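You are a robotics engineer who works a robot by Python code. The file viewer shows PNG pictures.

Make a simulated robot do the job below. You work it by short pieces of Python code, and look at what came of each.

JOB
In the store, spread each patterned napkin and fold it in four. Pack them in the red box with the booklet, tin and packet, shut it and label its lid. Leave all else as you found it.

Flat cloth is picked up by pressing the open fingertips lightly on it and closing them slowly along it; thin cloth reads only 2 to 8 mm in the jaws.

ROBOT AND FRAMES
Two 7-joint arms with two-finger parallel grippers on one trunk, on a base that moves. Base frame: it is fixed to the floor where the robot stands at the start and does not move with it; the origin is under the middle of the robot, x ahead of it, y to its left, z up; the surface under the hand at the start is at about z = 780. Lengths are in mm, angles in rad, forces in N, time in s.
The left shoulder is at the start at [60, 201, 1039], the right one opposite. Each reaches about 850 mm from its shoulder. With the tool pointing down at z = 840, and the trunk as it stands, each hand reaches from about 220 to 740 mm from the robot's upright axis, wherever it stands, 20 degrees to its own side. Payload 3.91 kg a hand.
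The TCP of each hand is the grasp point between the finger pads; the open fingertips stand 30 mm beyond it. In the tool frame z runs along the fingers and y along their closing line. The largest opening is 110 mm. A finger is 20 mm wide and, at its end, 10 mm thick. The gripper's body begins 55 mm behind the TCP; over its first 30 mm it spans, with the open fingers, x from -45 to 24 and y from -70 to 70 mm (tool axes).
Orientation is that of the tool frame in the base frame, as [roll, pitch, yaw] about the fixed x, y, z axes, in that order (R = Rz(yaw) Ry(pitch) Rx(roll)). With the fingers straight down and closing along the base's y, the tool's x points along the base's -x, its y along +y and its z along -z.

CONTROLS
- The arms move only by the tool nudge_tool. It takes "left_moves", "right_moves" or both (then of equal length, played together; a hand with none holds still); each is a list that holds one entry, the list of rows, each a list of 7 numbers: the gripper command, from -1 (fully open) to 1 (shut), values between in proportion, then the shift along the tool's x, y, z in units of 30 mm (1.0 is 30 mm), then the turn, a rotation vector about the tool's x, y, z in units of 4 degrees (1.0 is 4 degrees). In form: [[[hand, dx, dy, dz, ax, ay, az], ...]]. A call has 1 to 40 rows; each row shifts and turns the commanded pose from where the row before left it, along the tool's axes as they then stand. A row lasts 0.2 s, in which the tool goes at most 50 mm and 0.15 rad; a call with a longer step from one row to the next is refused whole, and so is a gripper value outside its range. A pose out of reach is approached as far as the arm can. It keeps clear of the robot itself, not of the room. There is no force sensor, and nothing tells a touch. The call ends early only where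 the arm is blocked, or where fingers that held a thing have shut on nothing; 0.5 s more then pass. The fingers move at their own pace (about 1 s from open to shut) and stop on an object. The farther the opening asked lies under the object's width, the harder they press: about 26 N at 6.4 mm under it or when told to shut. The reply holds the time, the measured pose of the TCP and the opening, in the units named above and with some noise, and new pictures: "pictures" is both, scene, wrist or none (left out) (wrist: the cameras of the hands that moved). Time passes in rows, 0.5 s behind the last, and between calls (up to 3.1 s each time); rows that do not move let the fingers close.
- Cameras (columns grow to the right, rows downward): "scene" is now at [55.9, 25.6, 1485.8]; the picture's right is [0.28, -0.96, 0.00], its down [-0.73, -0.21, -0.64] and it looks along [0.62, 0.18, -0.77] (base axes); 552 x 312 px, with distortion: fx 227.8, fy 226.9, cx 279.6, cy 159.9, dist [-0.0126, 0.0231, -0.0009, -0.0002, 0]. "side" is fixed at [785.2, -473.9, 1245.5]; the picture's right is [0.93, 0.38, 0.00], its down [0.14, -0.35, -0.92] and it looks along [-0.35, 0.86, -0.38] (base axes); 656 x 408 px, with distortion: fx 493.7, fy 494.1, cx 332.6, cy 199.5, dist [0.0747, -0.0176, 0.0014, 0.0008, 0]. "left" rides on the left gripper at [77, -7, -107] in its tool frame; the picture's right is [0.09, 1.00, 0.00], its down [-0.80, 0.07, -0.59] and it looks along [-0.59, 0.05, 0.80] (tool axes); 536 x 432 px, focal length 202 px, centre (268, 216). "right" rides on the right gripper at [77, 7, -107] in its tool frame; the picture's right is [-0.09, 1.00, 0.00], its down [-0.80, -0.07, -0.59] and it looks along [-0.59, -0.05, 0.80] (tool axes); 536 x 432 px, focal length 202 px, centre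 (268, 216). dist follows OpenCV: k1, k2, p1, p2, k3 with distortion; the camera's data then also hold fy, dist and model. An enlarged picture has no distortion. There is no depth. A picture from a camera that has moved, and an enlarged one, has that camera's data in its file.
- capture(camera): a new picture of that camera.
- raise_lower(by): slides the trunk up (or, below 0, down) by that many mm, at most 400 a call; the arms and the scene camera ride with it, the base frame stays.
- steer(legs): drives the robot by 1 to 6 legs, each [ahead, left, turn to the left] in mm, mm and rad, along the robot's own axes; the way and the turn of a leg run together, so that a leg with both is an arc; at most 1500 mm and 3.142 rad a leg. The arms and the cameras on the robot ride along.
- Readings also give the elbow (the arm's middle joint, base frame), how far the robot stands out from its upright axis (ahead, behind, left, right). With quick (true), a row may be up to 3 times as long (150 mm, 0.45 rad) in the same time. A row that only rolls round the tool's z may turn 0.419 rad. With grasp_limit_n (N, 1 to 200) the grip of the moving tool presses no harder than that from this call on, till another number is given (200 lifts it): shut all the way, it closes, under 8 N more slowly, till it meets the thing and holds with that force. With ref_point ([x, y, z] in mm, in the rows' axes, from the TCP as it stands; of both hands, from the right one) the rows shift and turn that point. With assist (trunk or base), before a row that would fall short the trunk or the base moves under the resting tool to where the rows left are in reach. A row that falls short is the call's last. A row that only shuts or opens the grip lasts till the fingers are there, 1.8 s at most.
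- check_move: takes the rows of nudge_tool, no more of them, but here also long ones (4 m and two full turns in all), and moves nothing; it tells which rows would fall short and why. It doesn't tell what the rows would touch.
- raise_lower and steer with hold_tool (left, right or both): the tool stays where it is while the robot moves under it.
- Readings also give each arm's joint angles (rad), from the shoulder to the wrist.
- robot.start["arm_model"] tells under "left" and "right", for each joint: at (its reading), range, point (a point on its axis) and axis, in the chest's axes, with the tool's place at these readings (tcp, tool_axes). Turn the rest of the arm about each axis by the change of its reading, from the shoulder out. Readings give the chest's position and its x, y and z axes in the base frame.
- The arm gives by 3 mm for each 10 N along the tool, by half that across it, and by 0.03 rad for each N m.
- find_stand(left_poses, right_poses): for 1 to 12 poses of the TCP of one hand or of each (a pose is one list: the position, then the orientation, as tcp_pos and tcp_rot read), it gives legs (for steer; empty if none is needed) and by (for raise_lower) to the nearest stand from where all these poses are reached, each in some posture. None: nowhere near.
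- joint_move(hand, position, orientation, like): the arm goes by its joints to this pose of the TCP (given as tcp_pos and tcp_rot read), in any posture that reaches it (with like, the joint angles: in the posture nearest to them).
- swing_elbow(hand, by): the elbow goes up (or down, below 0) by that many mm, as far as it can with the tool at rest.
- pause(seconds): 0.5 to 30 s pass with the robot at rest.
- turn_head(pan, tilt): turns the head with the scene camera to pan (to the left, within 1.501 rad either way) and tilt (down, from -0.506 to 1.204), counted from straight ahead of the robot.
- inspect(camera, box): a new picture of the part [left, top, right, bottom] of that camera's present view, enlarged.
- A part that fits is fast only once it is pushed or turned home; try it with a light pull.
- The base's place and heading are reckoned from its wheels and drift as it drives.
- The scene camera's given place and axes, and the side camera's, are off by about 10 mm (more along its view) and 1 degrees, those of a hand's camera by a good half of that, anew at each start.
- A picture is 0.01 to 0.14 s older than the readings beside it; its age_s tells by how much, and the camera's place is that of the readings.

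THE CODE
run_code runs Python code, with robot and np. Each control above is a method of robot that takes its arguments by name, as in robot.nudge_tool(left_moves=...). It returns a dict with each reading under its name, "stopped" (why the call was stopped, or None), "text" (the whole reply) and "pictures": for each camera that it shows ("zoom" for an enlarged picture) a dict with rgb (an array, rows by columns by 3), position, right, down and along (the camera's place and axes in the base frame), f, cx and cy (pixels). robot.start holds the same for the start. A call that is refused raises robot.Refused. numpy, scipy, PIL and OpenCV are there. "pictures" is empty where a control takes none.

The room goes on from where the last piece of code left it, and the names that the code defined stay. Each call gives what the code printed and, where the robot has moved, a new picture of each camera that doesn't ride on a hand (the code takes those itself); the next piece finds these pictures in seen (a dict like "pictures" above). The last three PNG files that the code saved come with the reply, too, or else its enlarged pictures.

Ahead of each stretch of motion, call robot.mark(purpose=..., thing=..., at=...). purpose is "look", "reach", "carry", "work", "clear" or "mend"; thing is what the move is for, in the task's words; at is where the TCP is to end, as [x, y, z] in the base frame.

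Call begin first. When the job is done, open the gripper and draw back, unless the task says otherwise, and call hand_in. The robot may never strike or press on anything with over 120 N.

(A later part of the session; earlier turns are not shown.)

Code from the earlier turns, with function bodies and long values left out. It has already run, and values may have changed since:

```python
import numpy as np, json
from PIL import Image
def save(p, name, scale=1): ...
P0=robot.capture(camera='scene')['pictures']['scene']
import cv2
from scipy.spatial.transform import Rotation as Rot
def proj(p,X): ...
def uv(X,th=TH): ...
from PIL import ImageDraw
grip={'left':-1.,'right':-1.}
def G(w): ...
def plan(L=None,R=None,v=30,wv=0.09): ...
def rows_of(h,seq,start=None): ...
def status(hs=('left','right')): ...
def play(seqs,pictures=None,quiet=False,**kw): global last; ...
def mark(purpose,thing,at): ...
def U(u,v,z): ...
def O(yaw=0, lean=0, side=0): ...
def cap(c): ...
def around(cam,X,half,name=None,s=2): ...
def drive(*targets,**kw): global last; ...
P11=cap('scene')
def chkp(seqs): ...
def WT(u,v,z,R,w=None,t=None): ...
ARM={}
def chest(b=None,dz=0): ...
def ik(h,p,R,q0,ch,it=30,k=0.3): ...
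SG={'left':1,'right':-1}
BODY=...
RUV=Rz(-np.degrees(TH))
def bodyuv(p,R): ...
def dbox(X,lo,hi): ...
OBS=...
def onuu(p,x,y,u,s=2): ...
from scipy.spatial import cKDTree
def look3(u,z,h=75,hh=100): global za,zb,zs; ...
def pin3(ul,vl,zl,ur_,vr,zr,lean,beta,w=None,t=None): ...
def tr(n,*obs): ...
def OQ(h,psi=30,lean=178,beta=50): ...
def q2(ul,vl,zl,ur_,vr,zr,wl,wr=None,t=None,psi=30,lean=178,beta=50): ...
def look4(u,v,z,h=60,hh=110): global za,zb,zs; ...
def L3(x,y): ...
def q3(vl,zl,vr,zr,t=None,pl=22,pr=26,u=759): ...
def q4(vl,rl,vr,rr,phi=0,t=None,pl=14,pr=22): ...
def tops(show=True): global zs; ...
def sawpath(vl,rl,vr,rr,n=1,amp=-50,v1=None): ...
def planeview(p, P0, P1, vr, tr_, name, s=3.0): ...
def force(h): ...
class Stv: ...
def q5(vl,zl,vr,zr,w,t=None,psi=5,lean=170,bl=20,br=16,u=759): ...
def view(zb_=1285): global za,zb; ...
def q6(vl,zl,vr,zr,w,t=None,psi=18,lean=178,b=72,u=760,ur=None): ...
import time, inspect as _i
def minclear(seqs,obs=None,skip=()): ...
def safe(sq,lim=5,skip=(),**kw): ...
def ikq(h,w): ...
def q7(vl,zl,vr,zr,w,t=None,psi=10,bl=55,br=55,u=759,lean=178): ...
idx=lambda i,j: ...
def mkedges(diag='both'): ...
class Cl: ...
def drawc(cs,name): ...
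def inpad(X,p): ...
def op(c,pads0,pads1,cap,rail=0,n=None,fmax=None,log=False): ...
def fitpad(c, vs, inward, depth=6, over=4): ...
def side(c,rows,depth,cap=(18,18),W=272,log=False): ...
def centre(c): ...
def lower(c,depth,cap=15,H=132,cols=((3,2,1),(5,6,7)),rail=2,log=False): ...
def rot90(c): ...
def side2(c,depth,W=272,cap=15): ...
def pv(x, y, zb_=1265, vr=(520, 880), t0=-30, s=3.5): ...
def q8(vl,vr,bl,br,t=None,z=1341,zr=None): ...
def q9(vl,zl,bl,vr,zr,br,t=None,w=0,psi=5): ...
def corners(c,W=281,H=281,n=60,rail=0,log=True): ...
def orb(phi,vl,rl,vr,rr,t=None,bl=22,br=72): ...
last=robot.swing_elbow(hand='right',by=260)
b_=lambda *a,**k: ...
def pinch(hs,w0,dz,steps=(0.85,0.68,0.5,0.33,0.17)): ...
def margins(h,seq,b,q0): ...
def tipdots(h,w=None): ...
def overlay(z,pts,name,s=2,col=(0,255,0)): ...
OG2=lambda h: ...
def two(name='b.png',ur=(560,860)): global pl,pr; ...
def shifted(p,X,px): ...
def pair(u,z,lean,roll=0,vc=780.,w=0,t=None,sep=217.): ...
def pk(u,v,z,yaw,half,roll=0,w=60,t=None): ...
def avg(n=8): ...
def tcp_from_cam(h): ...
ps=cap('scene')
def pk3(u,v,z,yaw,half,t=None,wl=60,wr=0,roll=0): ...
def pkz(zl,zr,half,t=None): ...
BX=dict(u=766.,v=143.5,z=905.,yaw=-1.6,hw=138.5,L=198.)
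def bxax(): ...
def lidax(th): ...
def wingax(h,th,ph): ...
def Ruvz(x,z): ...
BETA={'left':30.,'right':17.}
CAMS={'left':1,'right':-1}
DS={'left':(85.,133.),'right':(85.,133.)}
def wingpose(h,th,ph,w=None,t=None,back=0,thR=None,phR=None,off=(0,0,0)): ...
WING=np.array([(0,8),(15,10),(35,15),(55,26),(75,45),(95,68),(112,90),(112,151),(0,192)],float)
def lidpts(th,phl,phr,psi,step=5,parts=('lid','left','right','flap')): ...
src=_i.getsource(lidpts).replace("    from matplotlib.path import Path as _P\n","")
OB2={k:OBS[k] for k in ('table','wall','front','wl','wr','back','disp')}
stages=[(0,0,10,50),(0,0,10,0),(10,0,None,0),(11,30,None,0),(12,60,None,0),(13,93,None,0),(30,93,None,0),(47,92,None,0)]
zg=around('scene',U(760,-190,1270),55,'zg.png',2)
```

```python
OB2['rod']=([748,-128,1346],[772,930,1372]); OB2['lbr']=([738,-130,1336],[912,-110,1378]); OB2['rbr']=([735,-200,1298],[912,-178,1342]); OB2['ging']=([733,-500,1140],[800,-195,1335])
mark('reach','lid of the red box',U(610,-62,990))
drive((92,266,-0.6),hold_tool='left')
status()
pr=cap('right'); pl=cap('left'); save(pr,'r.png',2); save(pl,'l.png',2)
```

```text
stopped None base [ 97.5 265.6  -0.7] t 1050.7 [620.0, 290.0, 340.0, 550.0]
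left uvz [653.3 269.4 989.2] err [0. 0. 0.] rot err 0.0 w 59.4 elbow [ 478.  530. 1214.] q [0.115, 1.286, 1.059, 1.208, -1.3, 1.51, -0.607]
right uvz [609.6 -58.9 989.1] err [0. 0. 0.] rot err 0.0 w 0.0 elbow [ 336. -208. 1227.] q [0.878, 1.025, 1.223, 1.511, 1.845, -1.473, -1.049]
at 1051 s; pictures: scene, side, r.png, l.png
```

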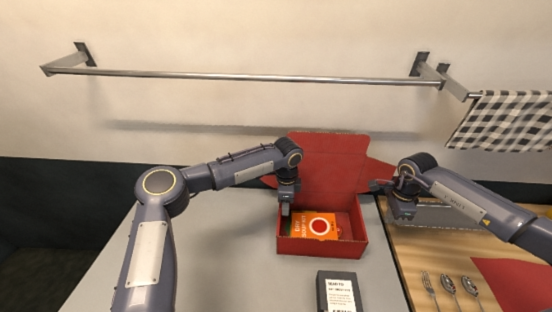

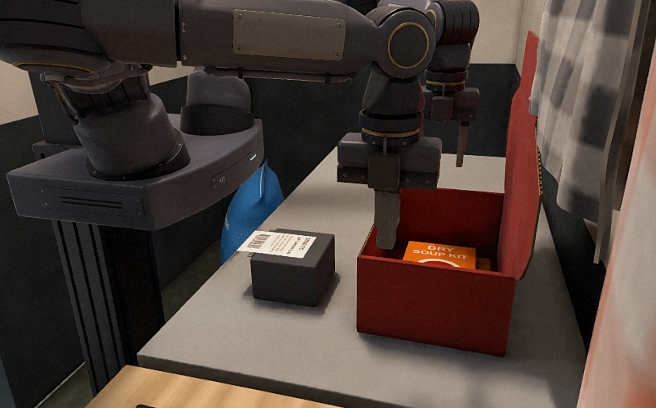

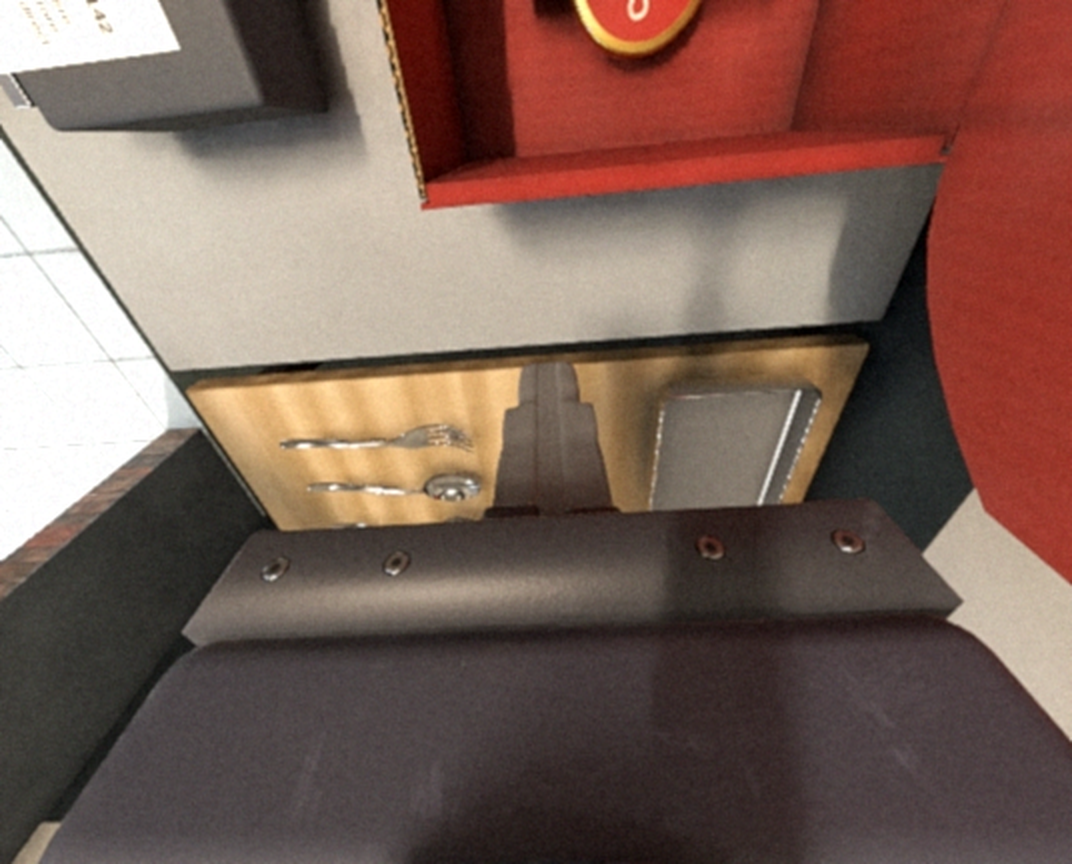

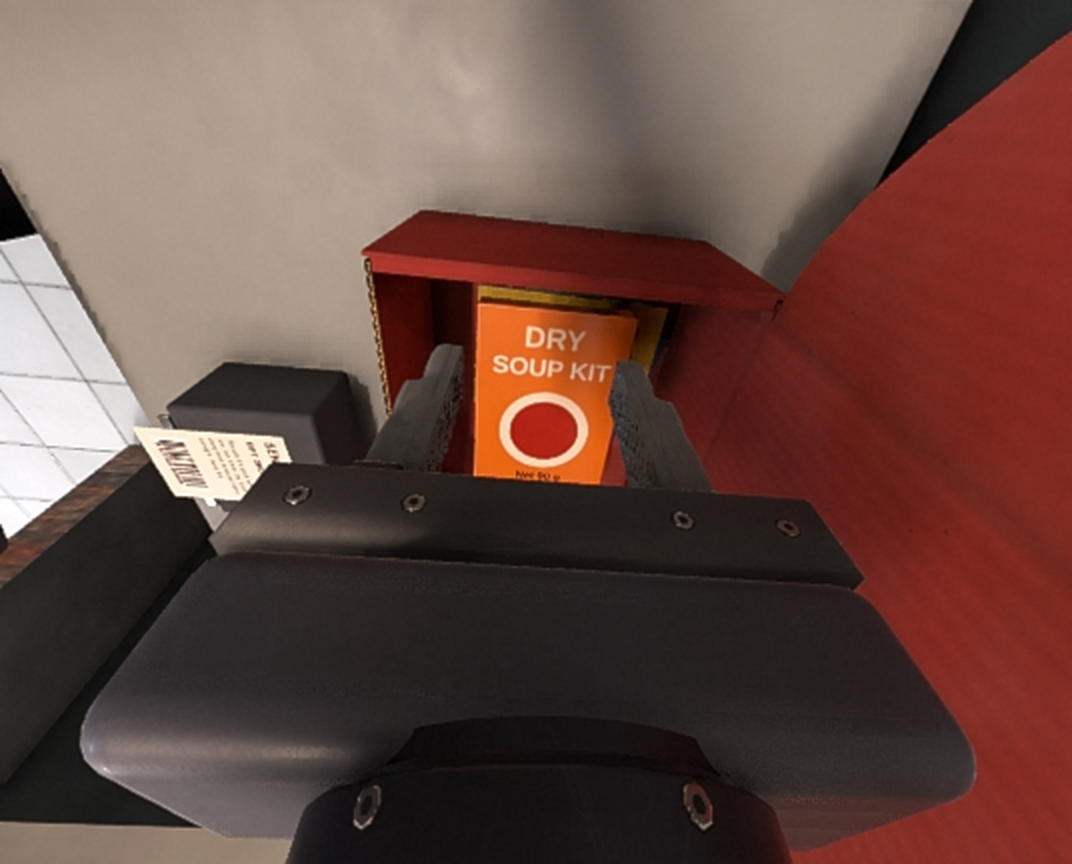

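```python
def outline(th,phl,phr,psi,step=8):
    o,s,n,l=lidax(th); X=[]
    def seg(a,b): 
        k=max(2,int(np.linalg.norm(b-a)/step)); return [a+(b-a)*t for t in np.linspace(0,1,k)]
    for h,ph in (('left',phl),('right',phr)):
        c,d,s=wingax(h,th,ph); P=[c+a*d+b*s for a,b in WING]
        for i in range(len(P)): X+=seg(P[i],P[(i+1)%len(P)])
    e=np.cos(np.radians(psi))*s+np.sin(np.radians(psi))*n; c=o+BX['L']*s
    P=[c+133*l,c+133*l+78*e,c-133*l+78*e,c-133*l]
    for i in range(4): X+=seg(P[i],P[(i+1)%4])
    o,f,l,up=bxax(); P=[o+148*l-1.5*f,o+148*l+199.5*f,o-148*l+199.5*f,o-148*l-1.5*f]
    for i in range(3): X+=seg(P[i],P[i+1])
    return np.array([U(*x) for x in X])
def ov(p,pts,name,s=2,col=(0,255,0)):
    I=Image.fromarray(np.array(p['rgb']).astype(np.uint8)); I=I.resize((int(I.width*s),int(I.height*s)),Image.LANCZOS); d=ImageDraw.Draw(I)
    pts=np.array(pts); pts=pts[(pts-np.array(p['position']))@np.array(p['along'])>15]
    for q in proj(p,pts):
        x,y=(q[0]+.5)*s,(q[1]+.5)*s
        if abs(x)<3000 and abs(y)<3000: d.ellipse([x-1.3,y-1.3,x+1.3,y+1.3],fill=col)
    I.save(name)
X=outline(-1,0,0,0)
zs=around('scene',U(760,140,1000),85); ov(zs,X,'a.png'); ov(pr,X,'b.png'); ov(pl,X,'c.png')
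```

```text
at 1051 s; pictures: a.png, b.png, c.png
```

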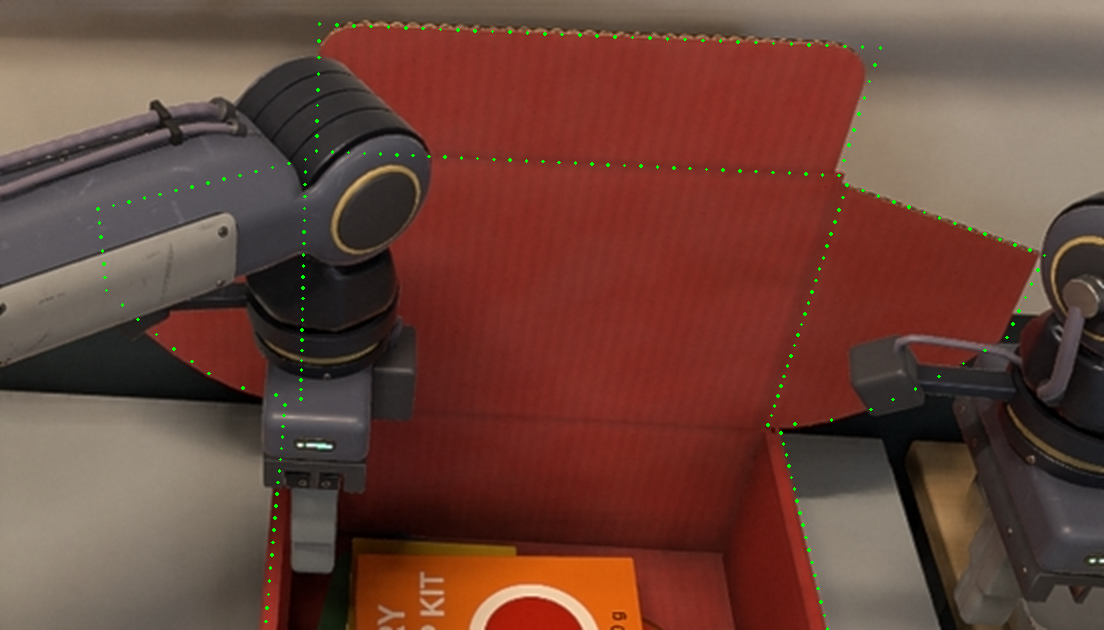

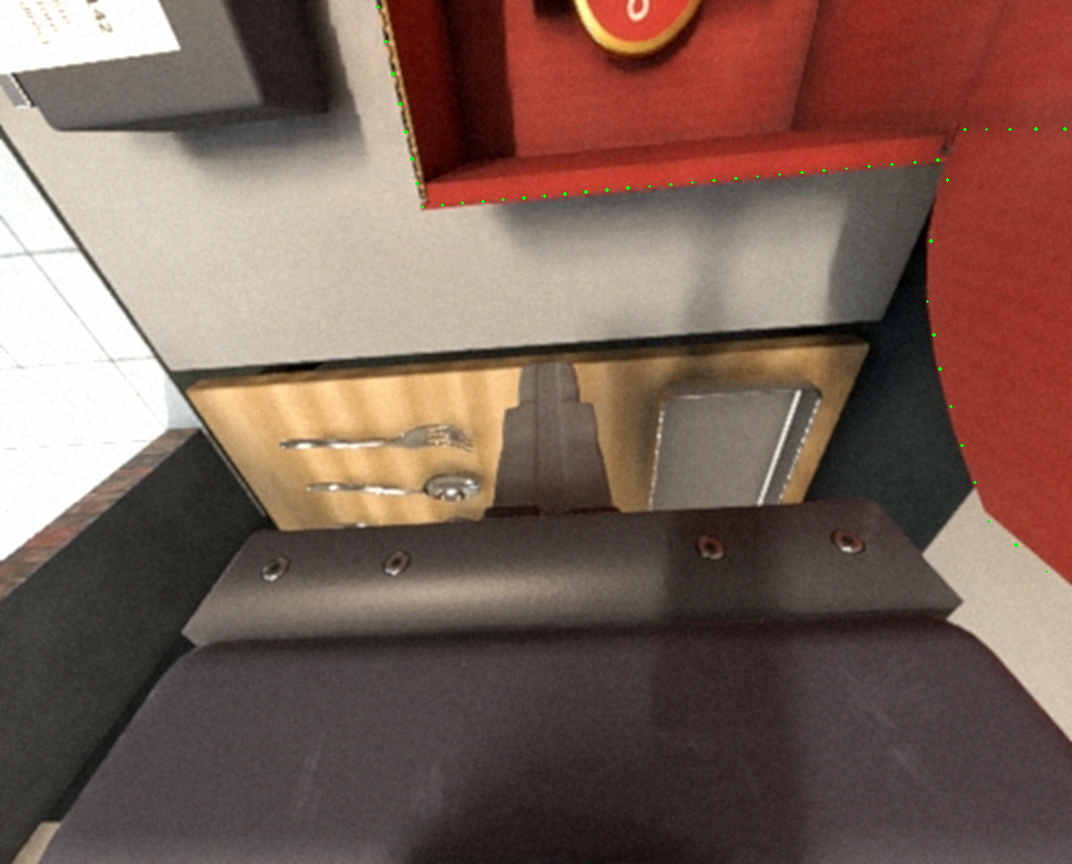

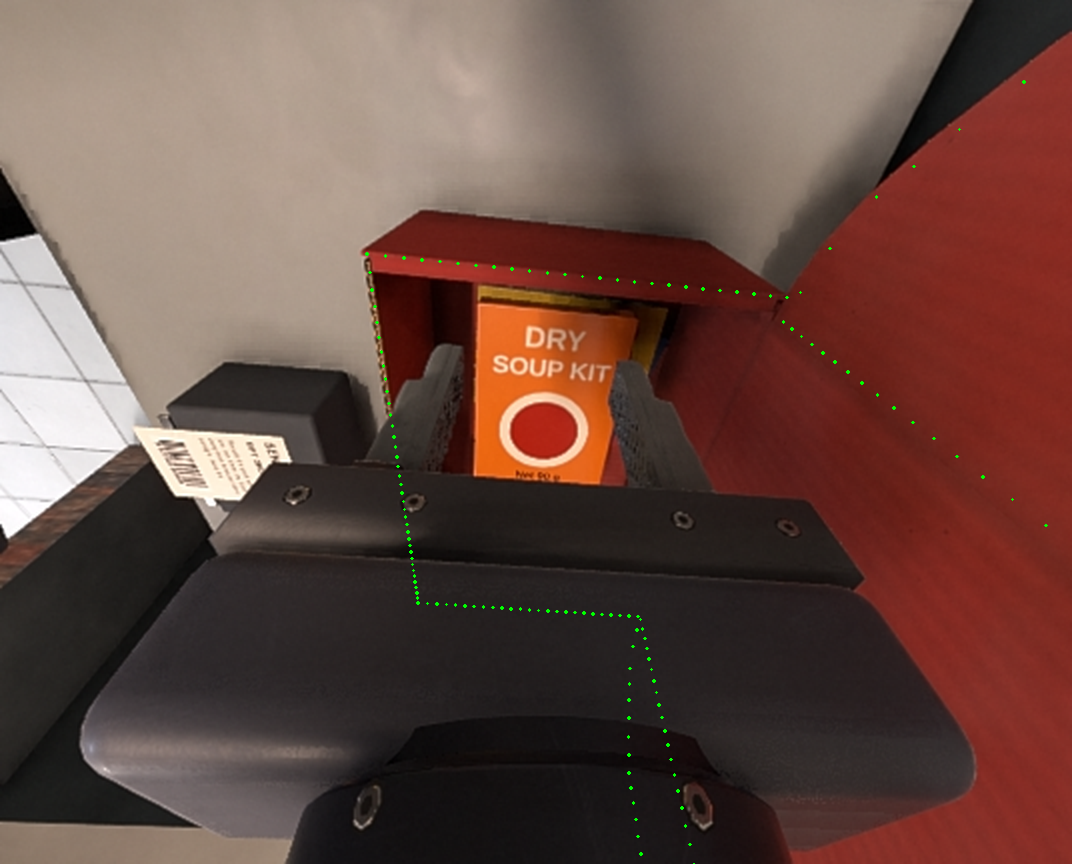

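```python
WING=np.array([(0,4),(15,6),(35,12),(55,24),(75,42),(95,65),(110.5,88),(110.5,151),(0,192)],float)
def FING(w):
    X=[]
    for sg in (-1,1):
        for zb in np.r_[np.arange(0,22,3.),np.arange(22,86,4.)]:
            th=10 if zb<22 else 16
            for x in np.arange(-10,10.1,4):
                for y in np.linspace(0,th,4):
                    if zb in (0,22) or abs(x)==10 or y in (0,th): X.append((x,sg*(w/2+y),30-zb))
    return np.array(X)
_FC={}
def finguv(p,R,w):
    k=int(round(w)); 
    if k not in _FC: _FC[k]=FING(k)
    return RUV.apply(p+R.apply(_FC[k]))
def wof(g): return 55*(1-g)
def inwing(D): return np.array([cv2.pointPolygonTest(WING.astype(np.float32),(float(a),float(b)),False)>=0 for a,b in D])
def pushR(th,ph,lean,side,ds=(88.,130.),gapn=0,t=None,back=0):
    h='right'; c,d,s=wingax(h,th,ph); R=O(-180,lean,side); nout=np.cross(d,s)*SG[h]; 
    if nout@wingax(h,th,ph+1)[1]>0: nout=-nout
    P=c+ds[0]*d+ds[1]*s; w_=WT(*P,R,0); X=finguv(w_['p'],R,0)-c; k=inwing(np.c_[X@d,X@s])
    P=P+nout*(1.5+gapn-(X[k]@nout).min())-back*RUV.apply(R.apply([0,0,1.])); return WT(*P,R,0,t)
def tipuv(w_): return uv(w_['p']+w_['R'].apply([0,0,30.]))
BETA['left']=25.; DS['left']=(93.,130.)
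def rep(h,w_,state,wv=None):
    X=bodyuv(w_['p'],w_['R']); T=cKDTree(lidpts(*state)); F=finguv(w_['p'],w_['R'],w_['w'] if wv is None else wv)
    do={k:round(float(min(dbox(X,*b_),dbox(F,*b_)))) for k,b_ in OB2.items() if min(dbox(X,*b_),dbox(F,*b_))<50}
    print(h,state,'tips',tipuv(w_).round(),'body-lid',round(T.query(X)[0].min()),'fing-lid',round(T.query(F)[0].min(),1),do)
Lw=[(wingpose('left',0,0,50,back=40,thR=24,off=(-25,0,0)),(0,0,0,0)),(wingpose('left',0,0,50,back=35,thR=20,off=(0,0,0)),(0,0,0,0)),(wingpose('left',0,0,50,thR=10,off=(-8,0,0)),(0,0,0,0)),(wingpose('left',8,0,3),(8,0,0,0))]
for th,ph in ((8,20),(8,45),(9,70),(10,93),(20,93),(30,93),(38,92),(45,92)): Lw.append((wingpose('left',th,ph,3),(th,ph,ph,0)))
for w_,st in Lw: rep('left',w_,st)
Rw=[(pushR(8,0,38,5,gapn=5,back=55),(8,0,0,0)),(pushR(8,0,38,5,gapn=5),(8,0,0,0))]
for th,ph,ln,sd in ((8,20,38,5),(8,45,38,6),(9,70,38,9),(10,95,38,12),(20,95,44,12),(30,95,50,12),(38,94,55,12),(45,94,60,12)): Rw.append((pushR(th,ph,ln,sd),(th,ph,ph,0)))
for w_,st in Rw: rep('right',w_,st)
def chkw(h,ws):
    seq=[(w_['p'],w_['R'],0.) for w_ in ws]; print(h,robot.check_move(**{h+'_moves':[rows_of(h,seq)]})['text'])
chkw('left',[a for a,_ in Lw]); chkw('right',[a for a,_ in Rw])
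```

```text
left (0, 0, 0, 0) tips [ 733.  392. 1068.] body-lid 111 fing-lid 26.1 {}
left (0, 0, 0, 0) tips [ 762.  390. 1065.] body-lid 97 fing-lid 19.9 {'rod': 35}
left (0, 0, 0, 0) tips [ 764.  375. 1035.] body-lid 62 fing-lid 12.7 {'rod': 40}
left (8, 0, 0, 0) tips [ 754.  375. 1034.] body-lid 61 fing-lid 1.5 {'rod': 41}
left (8, 20, 20, 0) tips [ 723.  371. 1029.] body-lid 61 fing-lid 1.5 {}
left (8, 45, 45, 0) tips [ 689.  350. 1025.] body-lid 61 fing-lid 1.5 {}
left (9, 70, 70, 0) tips [ 664.  317. 1020.] body-lid 61 fing-lid 1.5 {}
left (10, 93, 93, 0) tips [ 656.  280. 1017.] body-lid 61 fing-lid 1.5 {}
left (20, 93, 93, 0) tips [638. 281. 995.] body-lid 61 fing-lid 1.5 {}
left (30, 93, 93, 0) tips [624. 281. 971.] body-lid 61 fing-lid 1.5 {}
left (38, 92, 92, 0) tips [617. 283. 950.] body-lid 61 fing-lid 1.5 {'front': 44, 'wl': 29}
left (45, 92, 92, 0) tips [612. 283. 931.] body-lid 61 fing-lid 1.5 {'front': 22, 'wl': 10}
right (8, 0, 0, 0) tips [ 744.  -87. 1082.] body-lid 39 fing-lid 13.2 {'ging': 38}
right (8, 0, 0, 0) tips [ 778.  -83. 1039.] body-lid 27 fing-lid 6.2 {'ging': 34}
right (8, 20, 20, 0) tips [ 742.  -88. 1034.] body-lid 42 fing-lid 2.1 {'ging': 49}
right (8, 45, 45, 0) tips [ 700.  -75. 1028.] body-lid 51 fing-lid 1.2 {}
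right (9, 70, 70, 0) tips [ 666.  -42. 1022.] body-lid 57 fing-lid 2.3 {}
right (10, 95, 95, 0) tips [ 652.    3. 1018.] body-lid 59 fing-lid 1.5 {}
right (20, 95, 95, 0) tips [634.   3. 997.] body-lid 49 fing-lid 2.1 {}
right (30, 95, 95, 0) tips [620.   3. 973.] body-lid 40 fing-lid 2.1 {}
right (38, 94, 94, 0) tips [612.   1. 953.] body-lid 34 fing-lid 1.9 {'front': 45, 'wr': 31}
right (45, 94, 94, 0) tips [607.   1. 934.] body-lid 30 fing-lid 2.4 {'front': 25, 'wr': 12}
left every row is in reach
right every row is in reach
at 1051 s; pictures: scene, side
```

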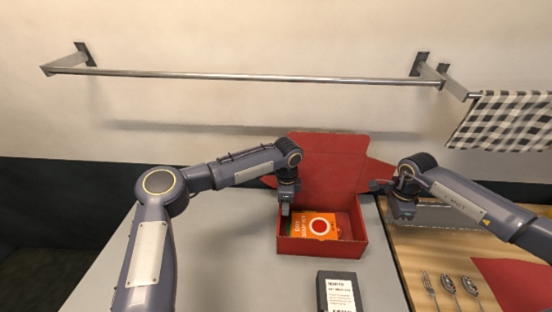

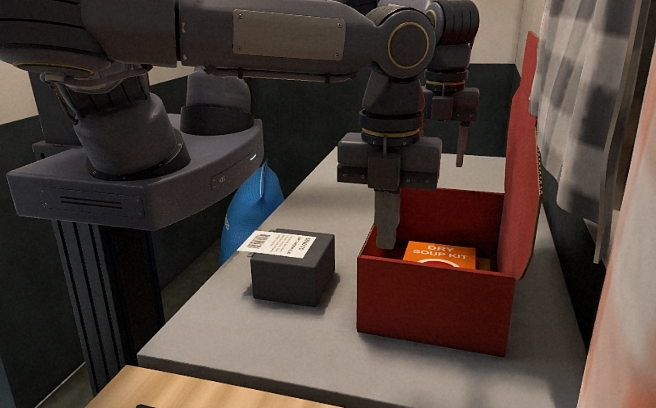

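```python
def flapax(th,psi):
    o,s,n,l=lidax(th); a=np.radians(psi); return o+BX['L']*s,np.cos(a)*s+np.sin(a)*n,-(np.cos(a)*n-np.sin(a)*s),l
def touch(c,e,no,l,r,b,R,gapn=0,t=None,w=0):
    # fingertip's nearest point at distance r along e, gapn off the outer face
    P=c+b*l; w_=WT(*P,R,w); X=finguv(w_['p'],R,w)-P; k=X@no<(X@no).min()+1.0
    return WT(*(P+no*(1.5+gapn-(X@no).min())+e*(r-(X[k]@e).mean())),R,w,t)
def flapR(th,psi,lean,r=50,b=-45,gapn=0,t=None):
    return touch(*flapax(th,psi),r,b,O(-180+BX['yaw'],lean,0),gapn,t)
def lidL(th,lean=15,r=160,b=95,gapn=0,t=None,yaw=-90,side=0,w=0):
    o,s,n,l=lidax(th); return touch(o,s,-n,l,r,b,O(yaw,lean,side),gapn,t,w)
R2=[(WT(610,-50,990,O(-180,50,5),0),(45,92,92,0)),(WT(610,-50,1080,O(-180,35,0),0),(45,92,92,0)),(flapR(45,0,22,gapn=15,b=-90),(45,92,92,0))]
for ps_,ln in ((0,22),(30,25),(60,30),(90,38),(116,45)): R2.append((flapR(45,ps_,ln),(45,92,92,ps_)))
for th,ln in ((55,48),(65,52),(74,55)): R2.append((flapR(th,116,ln,r=35),(th,90,90,116)))
for w_,st in R2: rep('right',w_,st)
L2=[(wingpose('left',45,92,25,back=35),(45,92,92,116)),(WT(590,300,1040,O(-45,40,0),10),(45,92,92,116))]+[(lidL(th,gapn=g_),(th,90,90,116)) for th,g_ in ((45,20),(45,0),(60,0),(74,0))]+[(lidL(90),(90,90,90,90))]
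for w_,st in L2: rep('left',w_,st)
chkw('left',[a for a,_ in Lw+L2]); chkw('right',[a for a,_ in Rw+R2])
def gp(a,b): 
    A=np.r_[bodyuv(a['p'],a['R']),finguv(a['p'],a['R'],a['w'])]; B=np.r_[bodyuv(b['p'],b['R']),finguv(b['p'],b['R'],b['w'])]; return round(cKDTree(A).query(B)[0].min())
print([gp(Lw[-1][0],a) for a,_ in R2[:8]],[gp(a,R2[7][0]) for a,_ in L2[:4]],gp(lidL(74),R2[-1][0]))
```

```text
right (45, 92, 92, 0) tips [610. -50. 990.] body-lid 27 fing-lid 48.2 {}
right (45, 92, 92, 0) tips [ 610.  -50. 1080.] body-lid 44 fing-lid 50.6 {}
right (45, 92, 92, 0) tips [ 609.   58. 1096.] body-lid 66 fing-lid 16.7 {}
right (45, 92, 92, 0) tips [ 600.  103. 1085.] body-lid 59 fing-lid 2.6 {}
right (45, 92, 92, 30) tips [ 586.  104. 1064.] body-lid 68 fing-lid 2.6 {}
right (45, 92, 92, 60) tips [ 585.  104. 1039.] body-lid 80 fing-lid 2.6 {}
right (45, 92, 92, 90) tips [ 582.  104. 1006.] body-lid 83 fing-lid 1.7 {}
right (45, 92, 92, 116) tips [600. 103. 991.] body-lid 71 fing-lid 2.6 {}
right (55, 90, 90, 116) tips [589. 103. 977.] body-lid 68 fing-lid 1.9 {}
right (65, 90, 90, 116) tips [578. 104. 946.] body-lid 64 fing-lid 1.9 {'front': 27}
right (74, 90, 90, 116) tips [573. 104. 917.] body-lid 61 fing-lid 1.9 {'front': 0}
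left (45, 92, 92, 116) tips [579. 284. 943.] body-lid 95 fing-lid 16.2 {'front': 23, 'wl': 21}
left (45, 92, 92, 116) tips [ 590.  300. 1040.] body-lid 108 fing-lid 34.6 {}
left (45, 90, 90, 116) tips [ 681.  241. 1036.] body-lid 63 fing-lid 21.6 {}
left (45, 90, 90, 116) tips [ 666.  241. 1022.] body-lid 53 fing-lid 1.7 {}
left (60, 90, 90, 116) tips [641. 242. 989.] body-lid 59 fing-lid 1.6 {}
left (74, 90, 90, 116) tips [625. 242. 953.] body-lid 67 fing-lid 1.6 {}
left (90, 90, 90, 90) tips [617. 243. 909.] body-lid 77 fing-lid 2.3 {'front': 26, 'wl': 32}
left every row is in reach
right every row is in reach
[203, 242, 191, 149, 131, 112, 74, 59] [59, 60, 63, 51] 57
at 1051 s; pictures: scene, side
```

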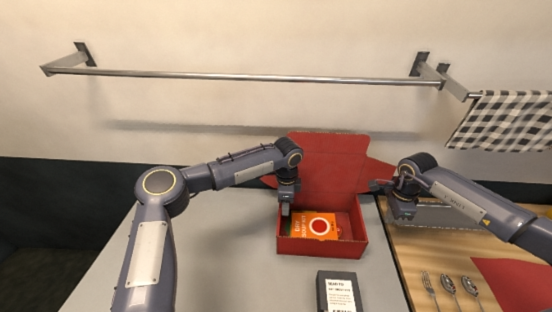

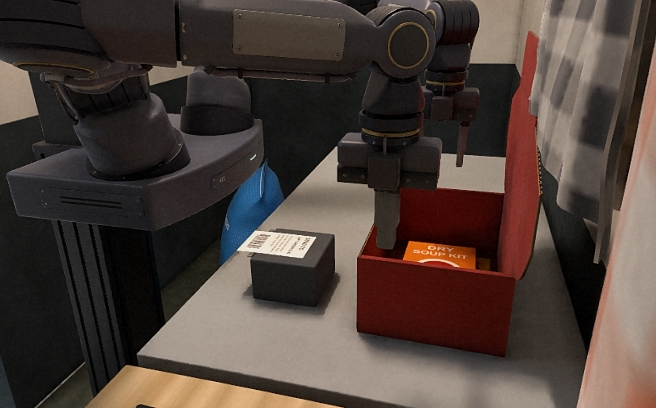

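```python
def chk2(sq,states,lim=5,obs=None,show=True):
    t=chkp(sq); worst={}
    for h,s_ in sq.items():
        for i,(p,R,g) in enumerate(s_):
            st=states[i] if isinstance(states,list) else states
            if isinstance(states,list) or i==0: T=cKDTree(lidpts(*st))
            X=bodyuv(p,R); F=finguv(p,R,wof(g))
            vals={'body-lid':T.query(X)[0].min(),'fing-lid':T.query(F)[0].min()}
            vals.update({k:min(dbox(X,*b_),dbox(F,*b_)) for k,b_ in (obs or OB2).items()})
            for k,x in vals.items():
                if (h,k) not in worst or x<worst[(h,k)][0]: worst[(h,k)]=(round(float(x),1),i)
    if show: print({k:v for k,v in worst.items() if v[0]<40})
    return 'every row' in t and min(v[0] for k,v in worst.items() if k[1]!='fing-lid')>=lim, worst
print(G(0),G(55),G(110))
Ls=[wingpose('left',0,0,50,back=40,thR=22,off=(-55,-15,-5)),wingpose('left',0,0,50,back=42,thR=22,off=(-14,0,0)),wingpose('left',0,0,50,back=22,thR=16,off=(-2,0,0)),wingpose('left',0,0,50,thR=10,off=(-6,0,0))]
Rs=[WT(650,-75,1040,O(-145,22,3),0),WT(700,-85,1078,O(-172,34,5),0),WT(725,-86,1083,O(-179,37,5),0),pushR(8,0,38,5,gapn=5,back=55)]
sq=plan(Ls,Rs,v=30,wv=0.1); ok,wst=chk2(sq,(-1,0,0,0))
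mark('reach','wings of the lid',Ls[-1]['p'])
if ok and min(wst[(h,'fing-lid')][0] for h in sq)>6:
    play(sq)
    pr=cap('right'); pl=cap('left'); X=outline(-1,0,0,0); ov(pr,X,'b.png'); ov(pl,X,'c.png')
```

```text
1.0 0.0 -1.0
18 rows: every row is in reach
{('left', 'fing-lid'): (11.9, 17), ('left', 'rod'): (29.6, 16), ('right', 'fing-lid'): (25.1, 17), ('right', 'ging'): (38.4, 17)}
rows 18 t 1054.8
left uvz [ 762.2  388.  1061.5] err [ 0.1  0.3 -0.3] rot err 0.4 w 50.4 elbow [ 454.  613. 1194.] q [0.387, 1.26, 1.33, 0.906, -1.162, 1.408, -1.182]
right uvz [ 725.3  -88.6 1105.8] err [0.1 0.7 0.3] rot err 0.2 w 0.0 elbow [ 303. -210. 1272.] q [0.941, 0.869, 1.279, 1.436, 1.789, -0.915, 0.447]
at 1055 s; pictures: scene, side, b.png, c.png
```

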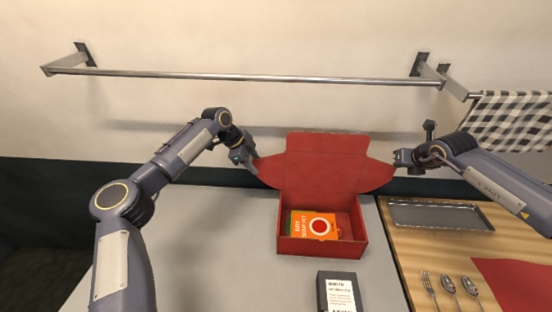

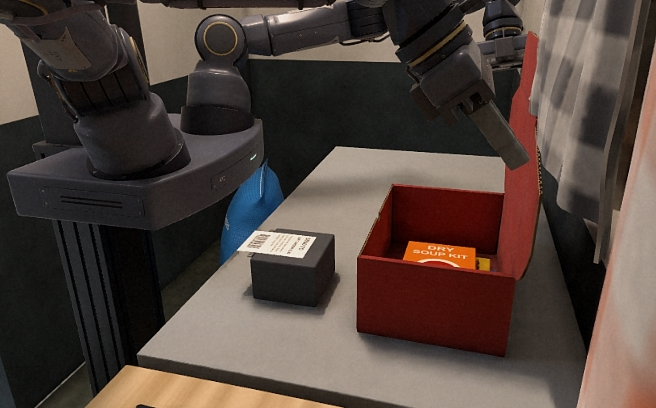

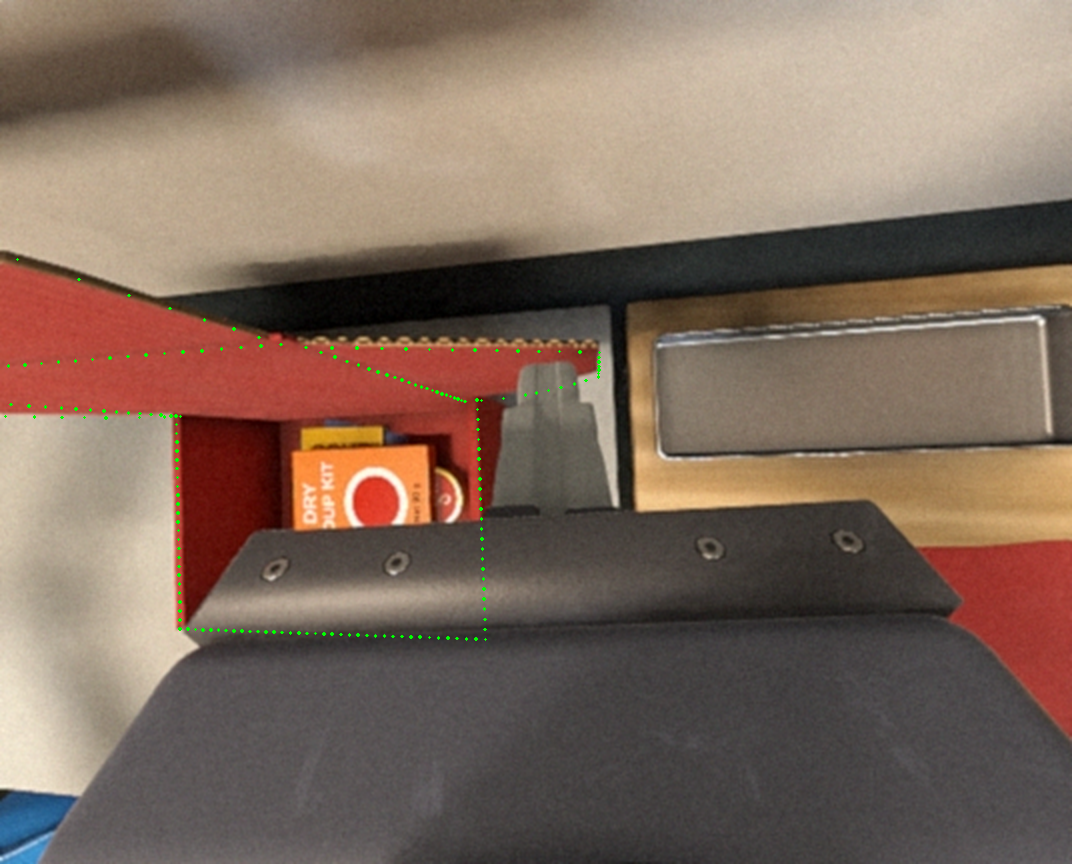

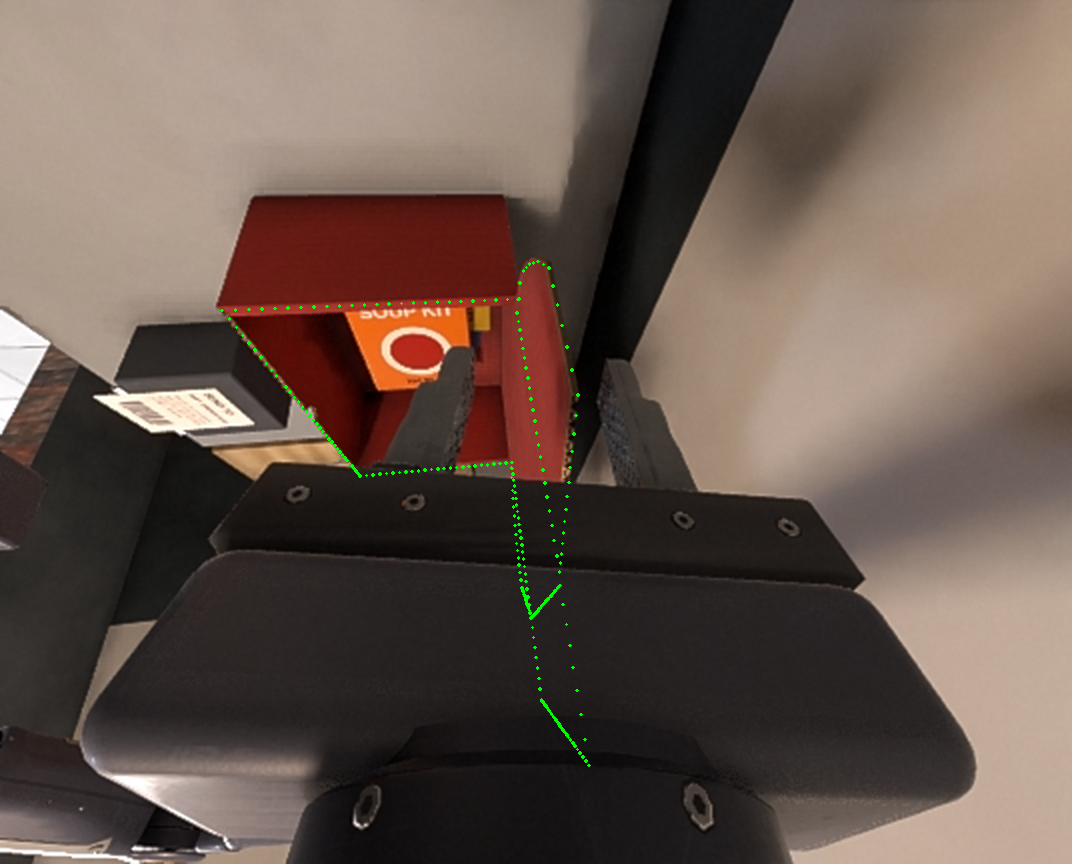

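```python
mark('work','wings of the lid',wingpose('left',8,0)['p'])
sq=plan([wingpose('left',6,0,14,t=3,thR=8),wingpose('left',8,0,0,t=2),wingpose('left',8,0,0,t=3)]); play(sq,grasp_limit_n=8)
pr=cap('right'); pl=cap('left'); X=outline(8,0,0,0); ov(pr,X,'b.png'); ov(pl,X,'c.png')
```

```text
rows 8 t 1056.9
left uvz [ 751.4  389.2 1060.7] err [0.4 1.  0. ] rot err 0.3 w 21.6 elbow [ 451.  619. 1196.] q [0.407, 1.246, 1.323, 0.948, -1.147, 1.417, -1.145]
at 1057 s; pictures: scene, side, b.png, c.png
```

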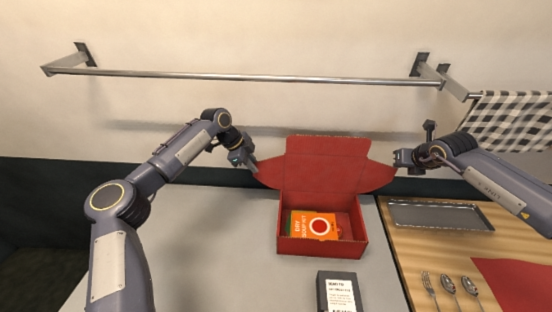

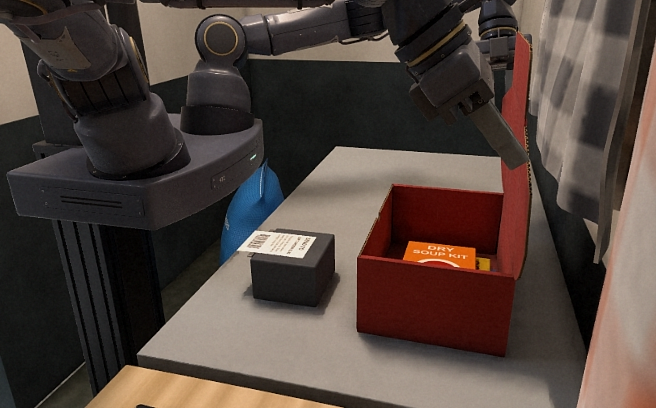

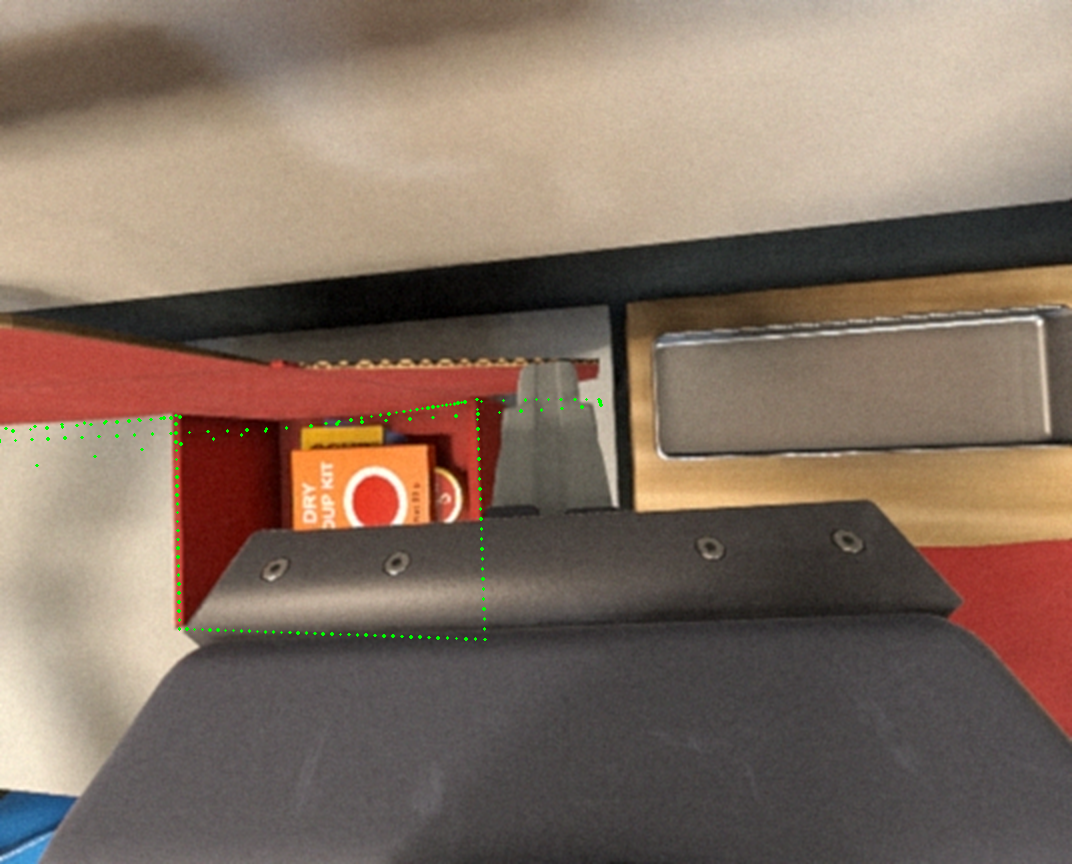

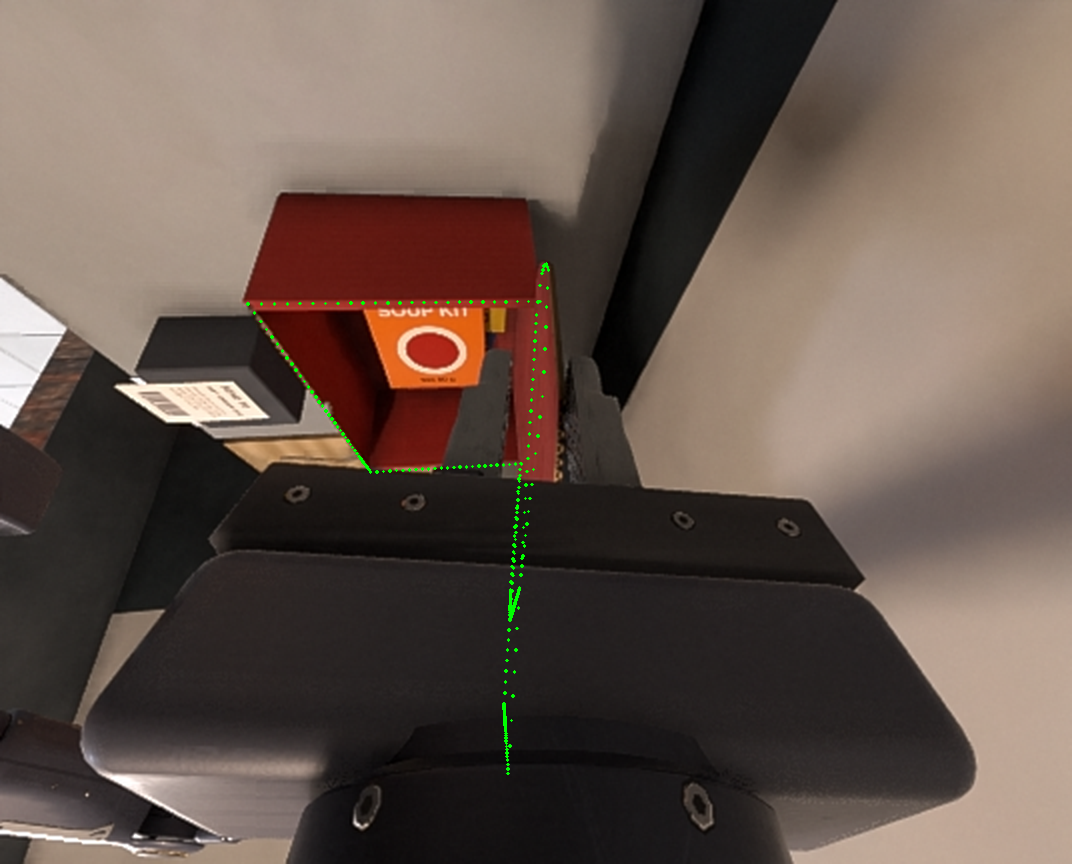

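```python
last=robot.nudge_tool(left_moves=[[[1,0,0,0,0,0,0]]],grasp_limit_n=10); print(last['stopped'],last['time_s']); status(['left'])
pr=cap('right'); pl=cap('left'); X=outline(8,0,0,0); ov(pr,X,'b.png'); ov(pl,X,'c.png')
```

```text
None 1059.0
left uvz [ 751.5  389.2 1060.4] err [ 0.5  1.  -0.3] rot err 0.2 w 2.5 elbow [ 452.  618. 1196.] q [0.403, 1.248, 1.321, 0.939, -1.14, 1.422, -1.152]
at 1059 s; pictures: scene, side, b.png, c.png
```

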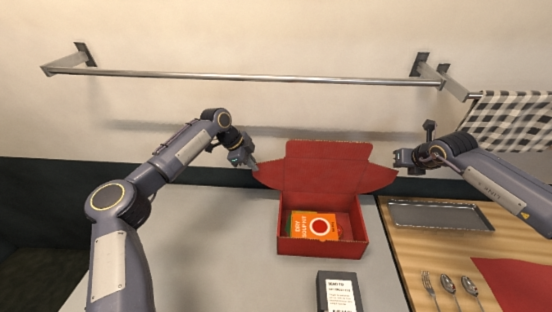

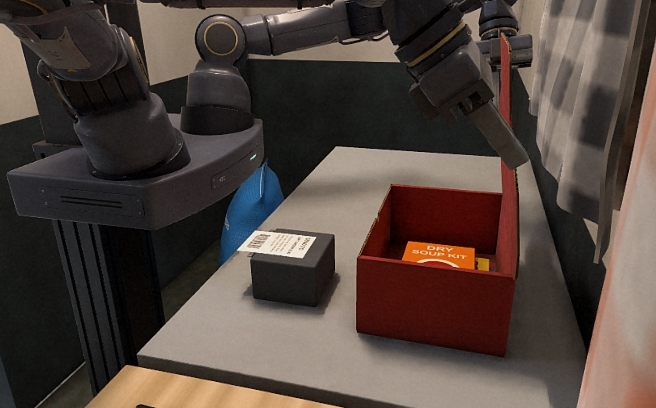

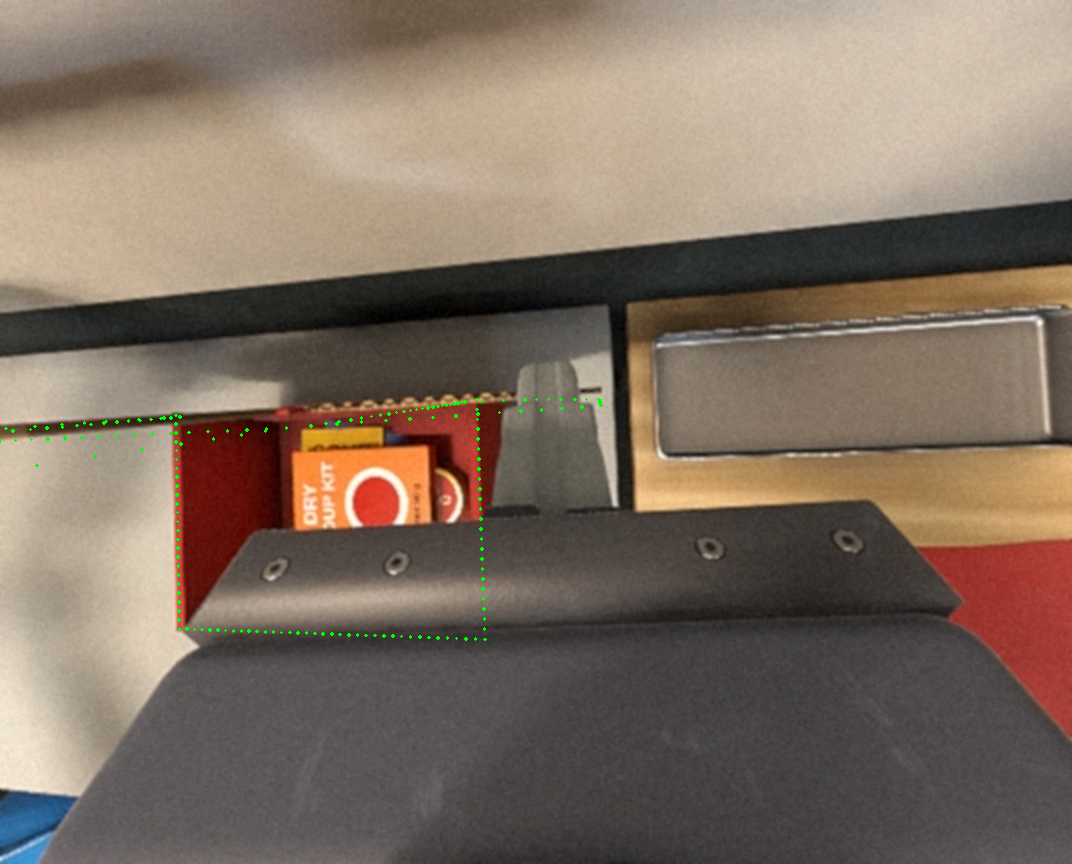

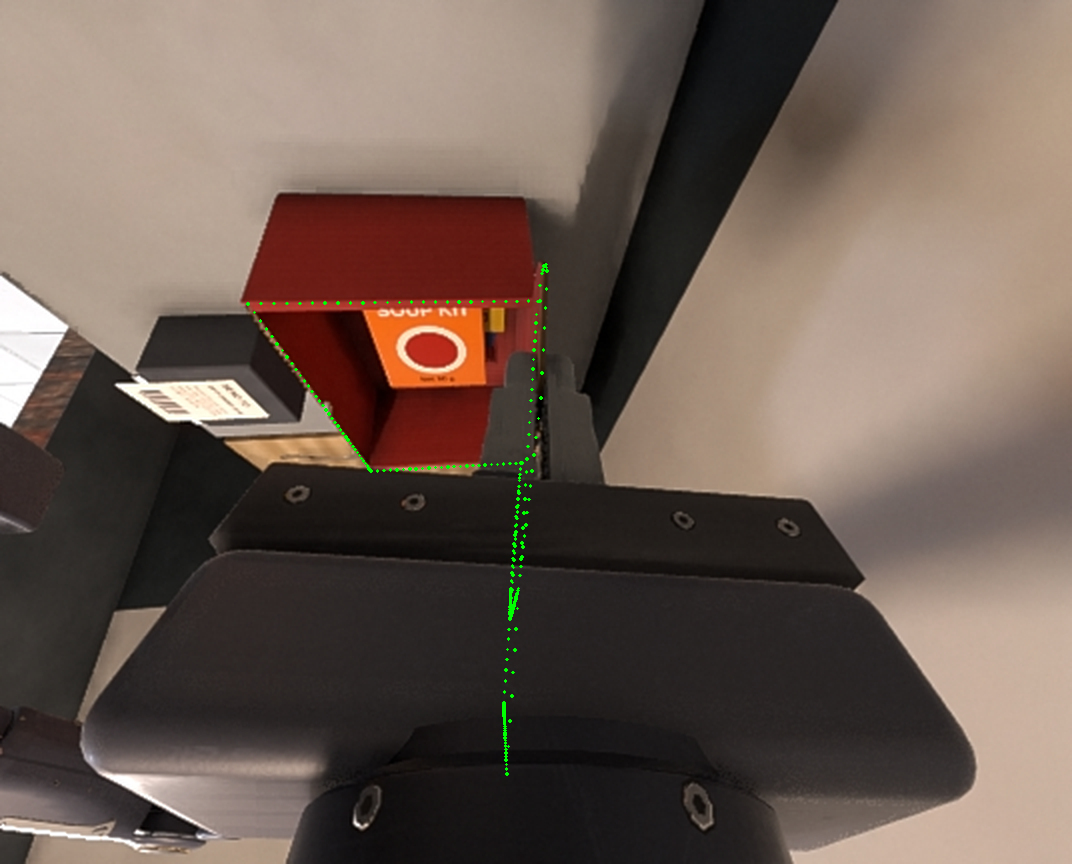

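```python
grip['left']=1.0
Ls=[];Rs=[];st=[]
phl=[6,14,22,30,38,46,54,62,70,77,83,88,91,93,93]
phr=[None,None,None,0,6,14,23,32,42,52,62,72,81,89,95]
for i,(a,b) in enumerate(zip(phl,phr)):
    th=8+(i>=10)*0.3*(i-9); Ls.append(wingpose('left',th,a,0,t=1.2))
    if b is None: Rs.append(pushR(8,0,38,5,gapn=5+1.5*(i+1),back=(42,26,10)[i],t=1.2))
    else: Rs.append(pushR(th,b,38,5+7*max(0,b-30)/65,gapn=6 if b==0 else 0,t=1.2))
sq=plan(Ls,Rs,v=30,wv=0.12); N=len(sq['left'])
k=np.linspace(0,15,N+1)[1:]; st=[(8,float(np.interp(x,range(16),[0]+phl)),float(np.interp(x,range(16),[0]+[b or 0 for b in phr])),0) for x in k]
ok,wst=chk2(sq,st)
mark('work','wings of the lid',Ls[-1]['p'])
if ok:
    play(sq)
    pr=cap('right'); pl=cap('left'); X=outline(9.5,93,95,0); ov(pr,X,'b.png'); ov(pl,X,'c.png'); zs=around('scene',U(700,140,980),75); ov(zs,X,'a.png')
```

```text
18 rows: every row is in reach
{('left', 'fing-lid'): (0.1, 2), ('right', 'body-lid'): (26.2, 4), ('right', 'fing-lid'): (1.4, 14), ('right', 'ging'): (32.7, 2)}
rows 18 t 1063.0
left uvz [ 640.2  280.7 1042.9] err [0.5 0.7 0.3] rot err 0.5 w 2.8 elbow [ 435.  570. 1295.] q [0.166, 0.993, 0.972, 1.751, -1.737, 1.189, 1.508]
right uvz [ 634.9   -1.3 1041.7] err [0.4 0.3 0. ] rot err 0.5 w 0.0 elbow [ 270. -219. 1283.] q [1.061, 0.81, 1.251, 1.927, 1.545, -0.703, 0.97]
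at 1063 s; pictures: scene, side, b.png, c.png, a.png
```

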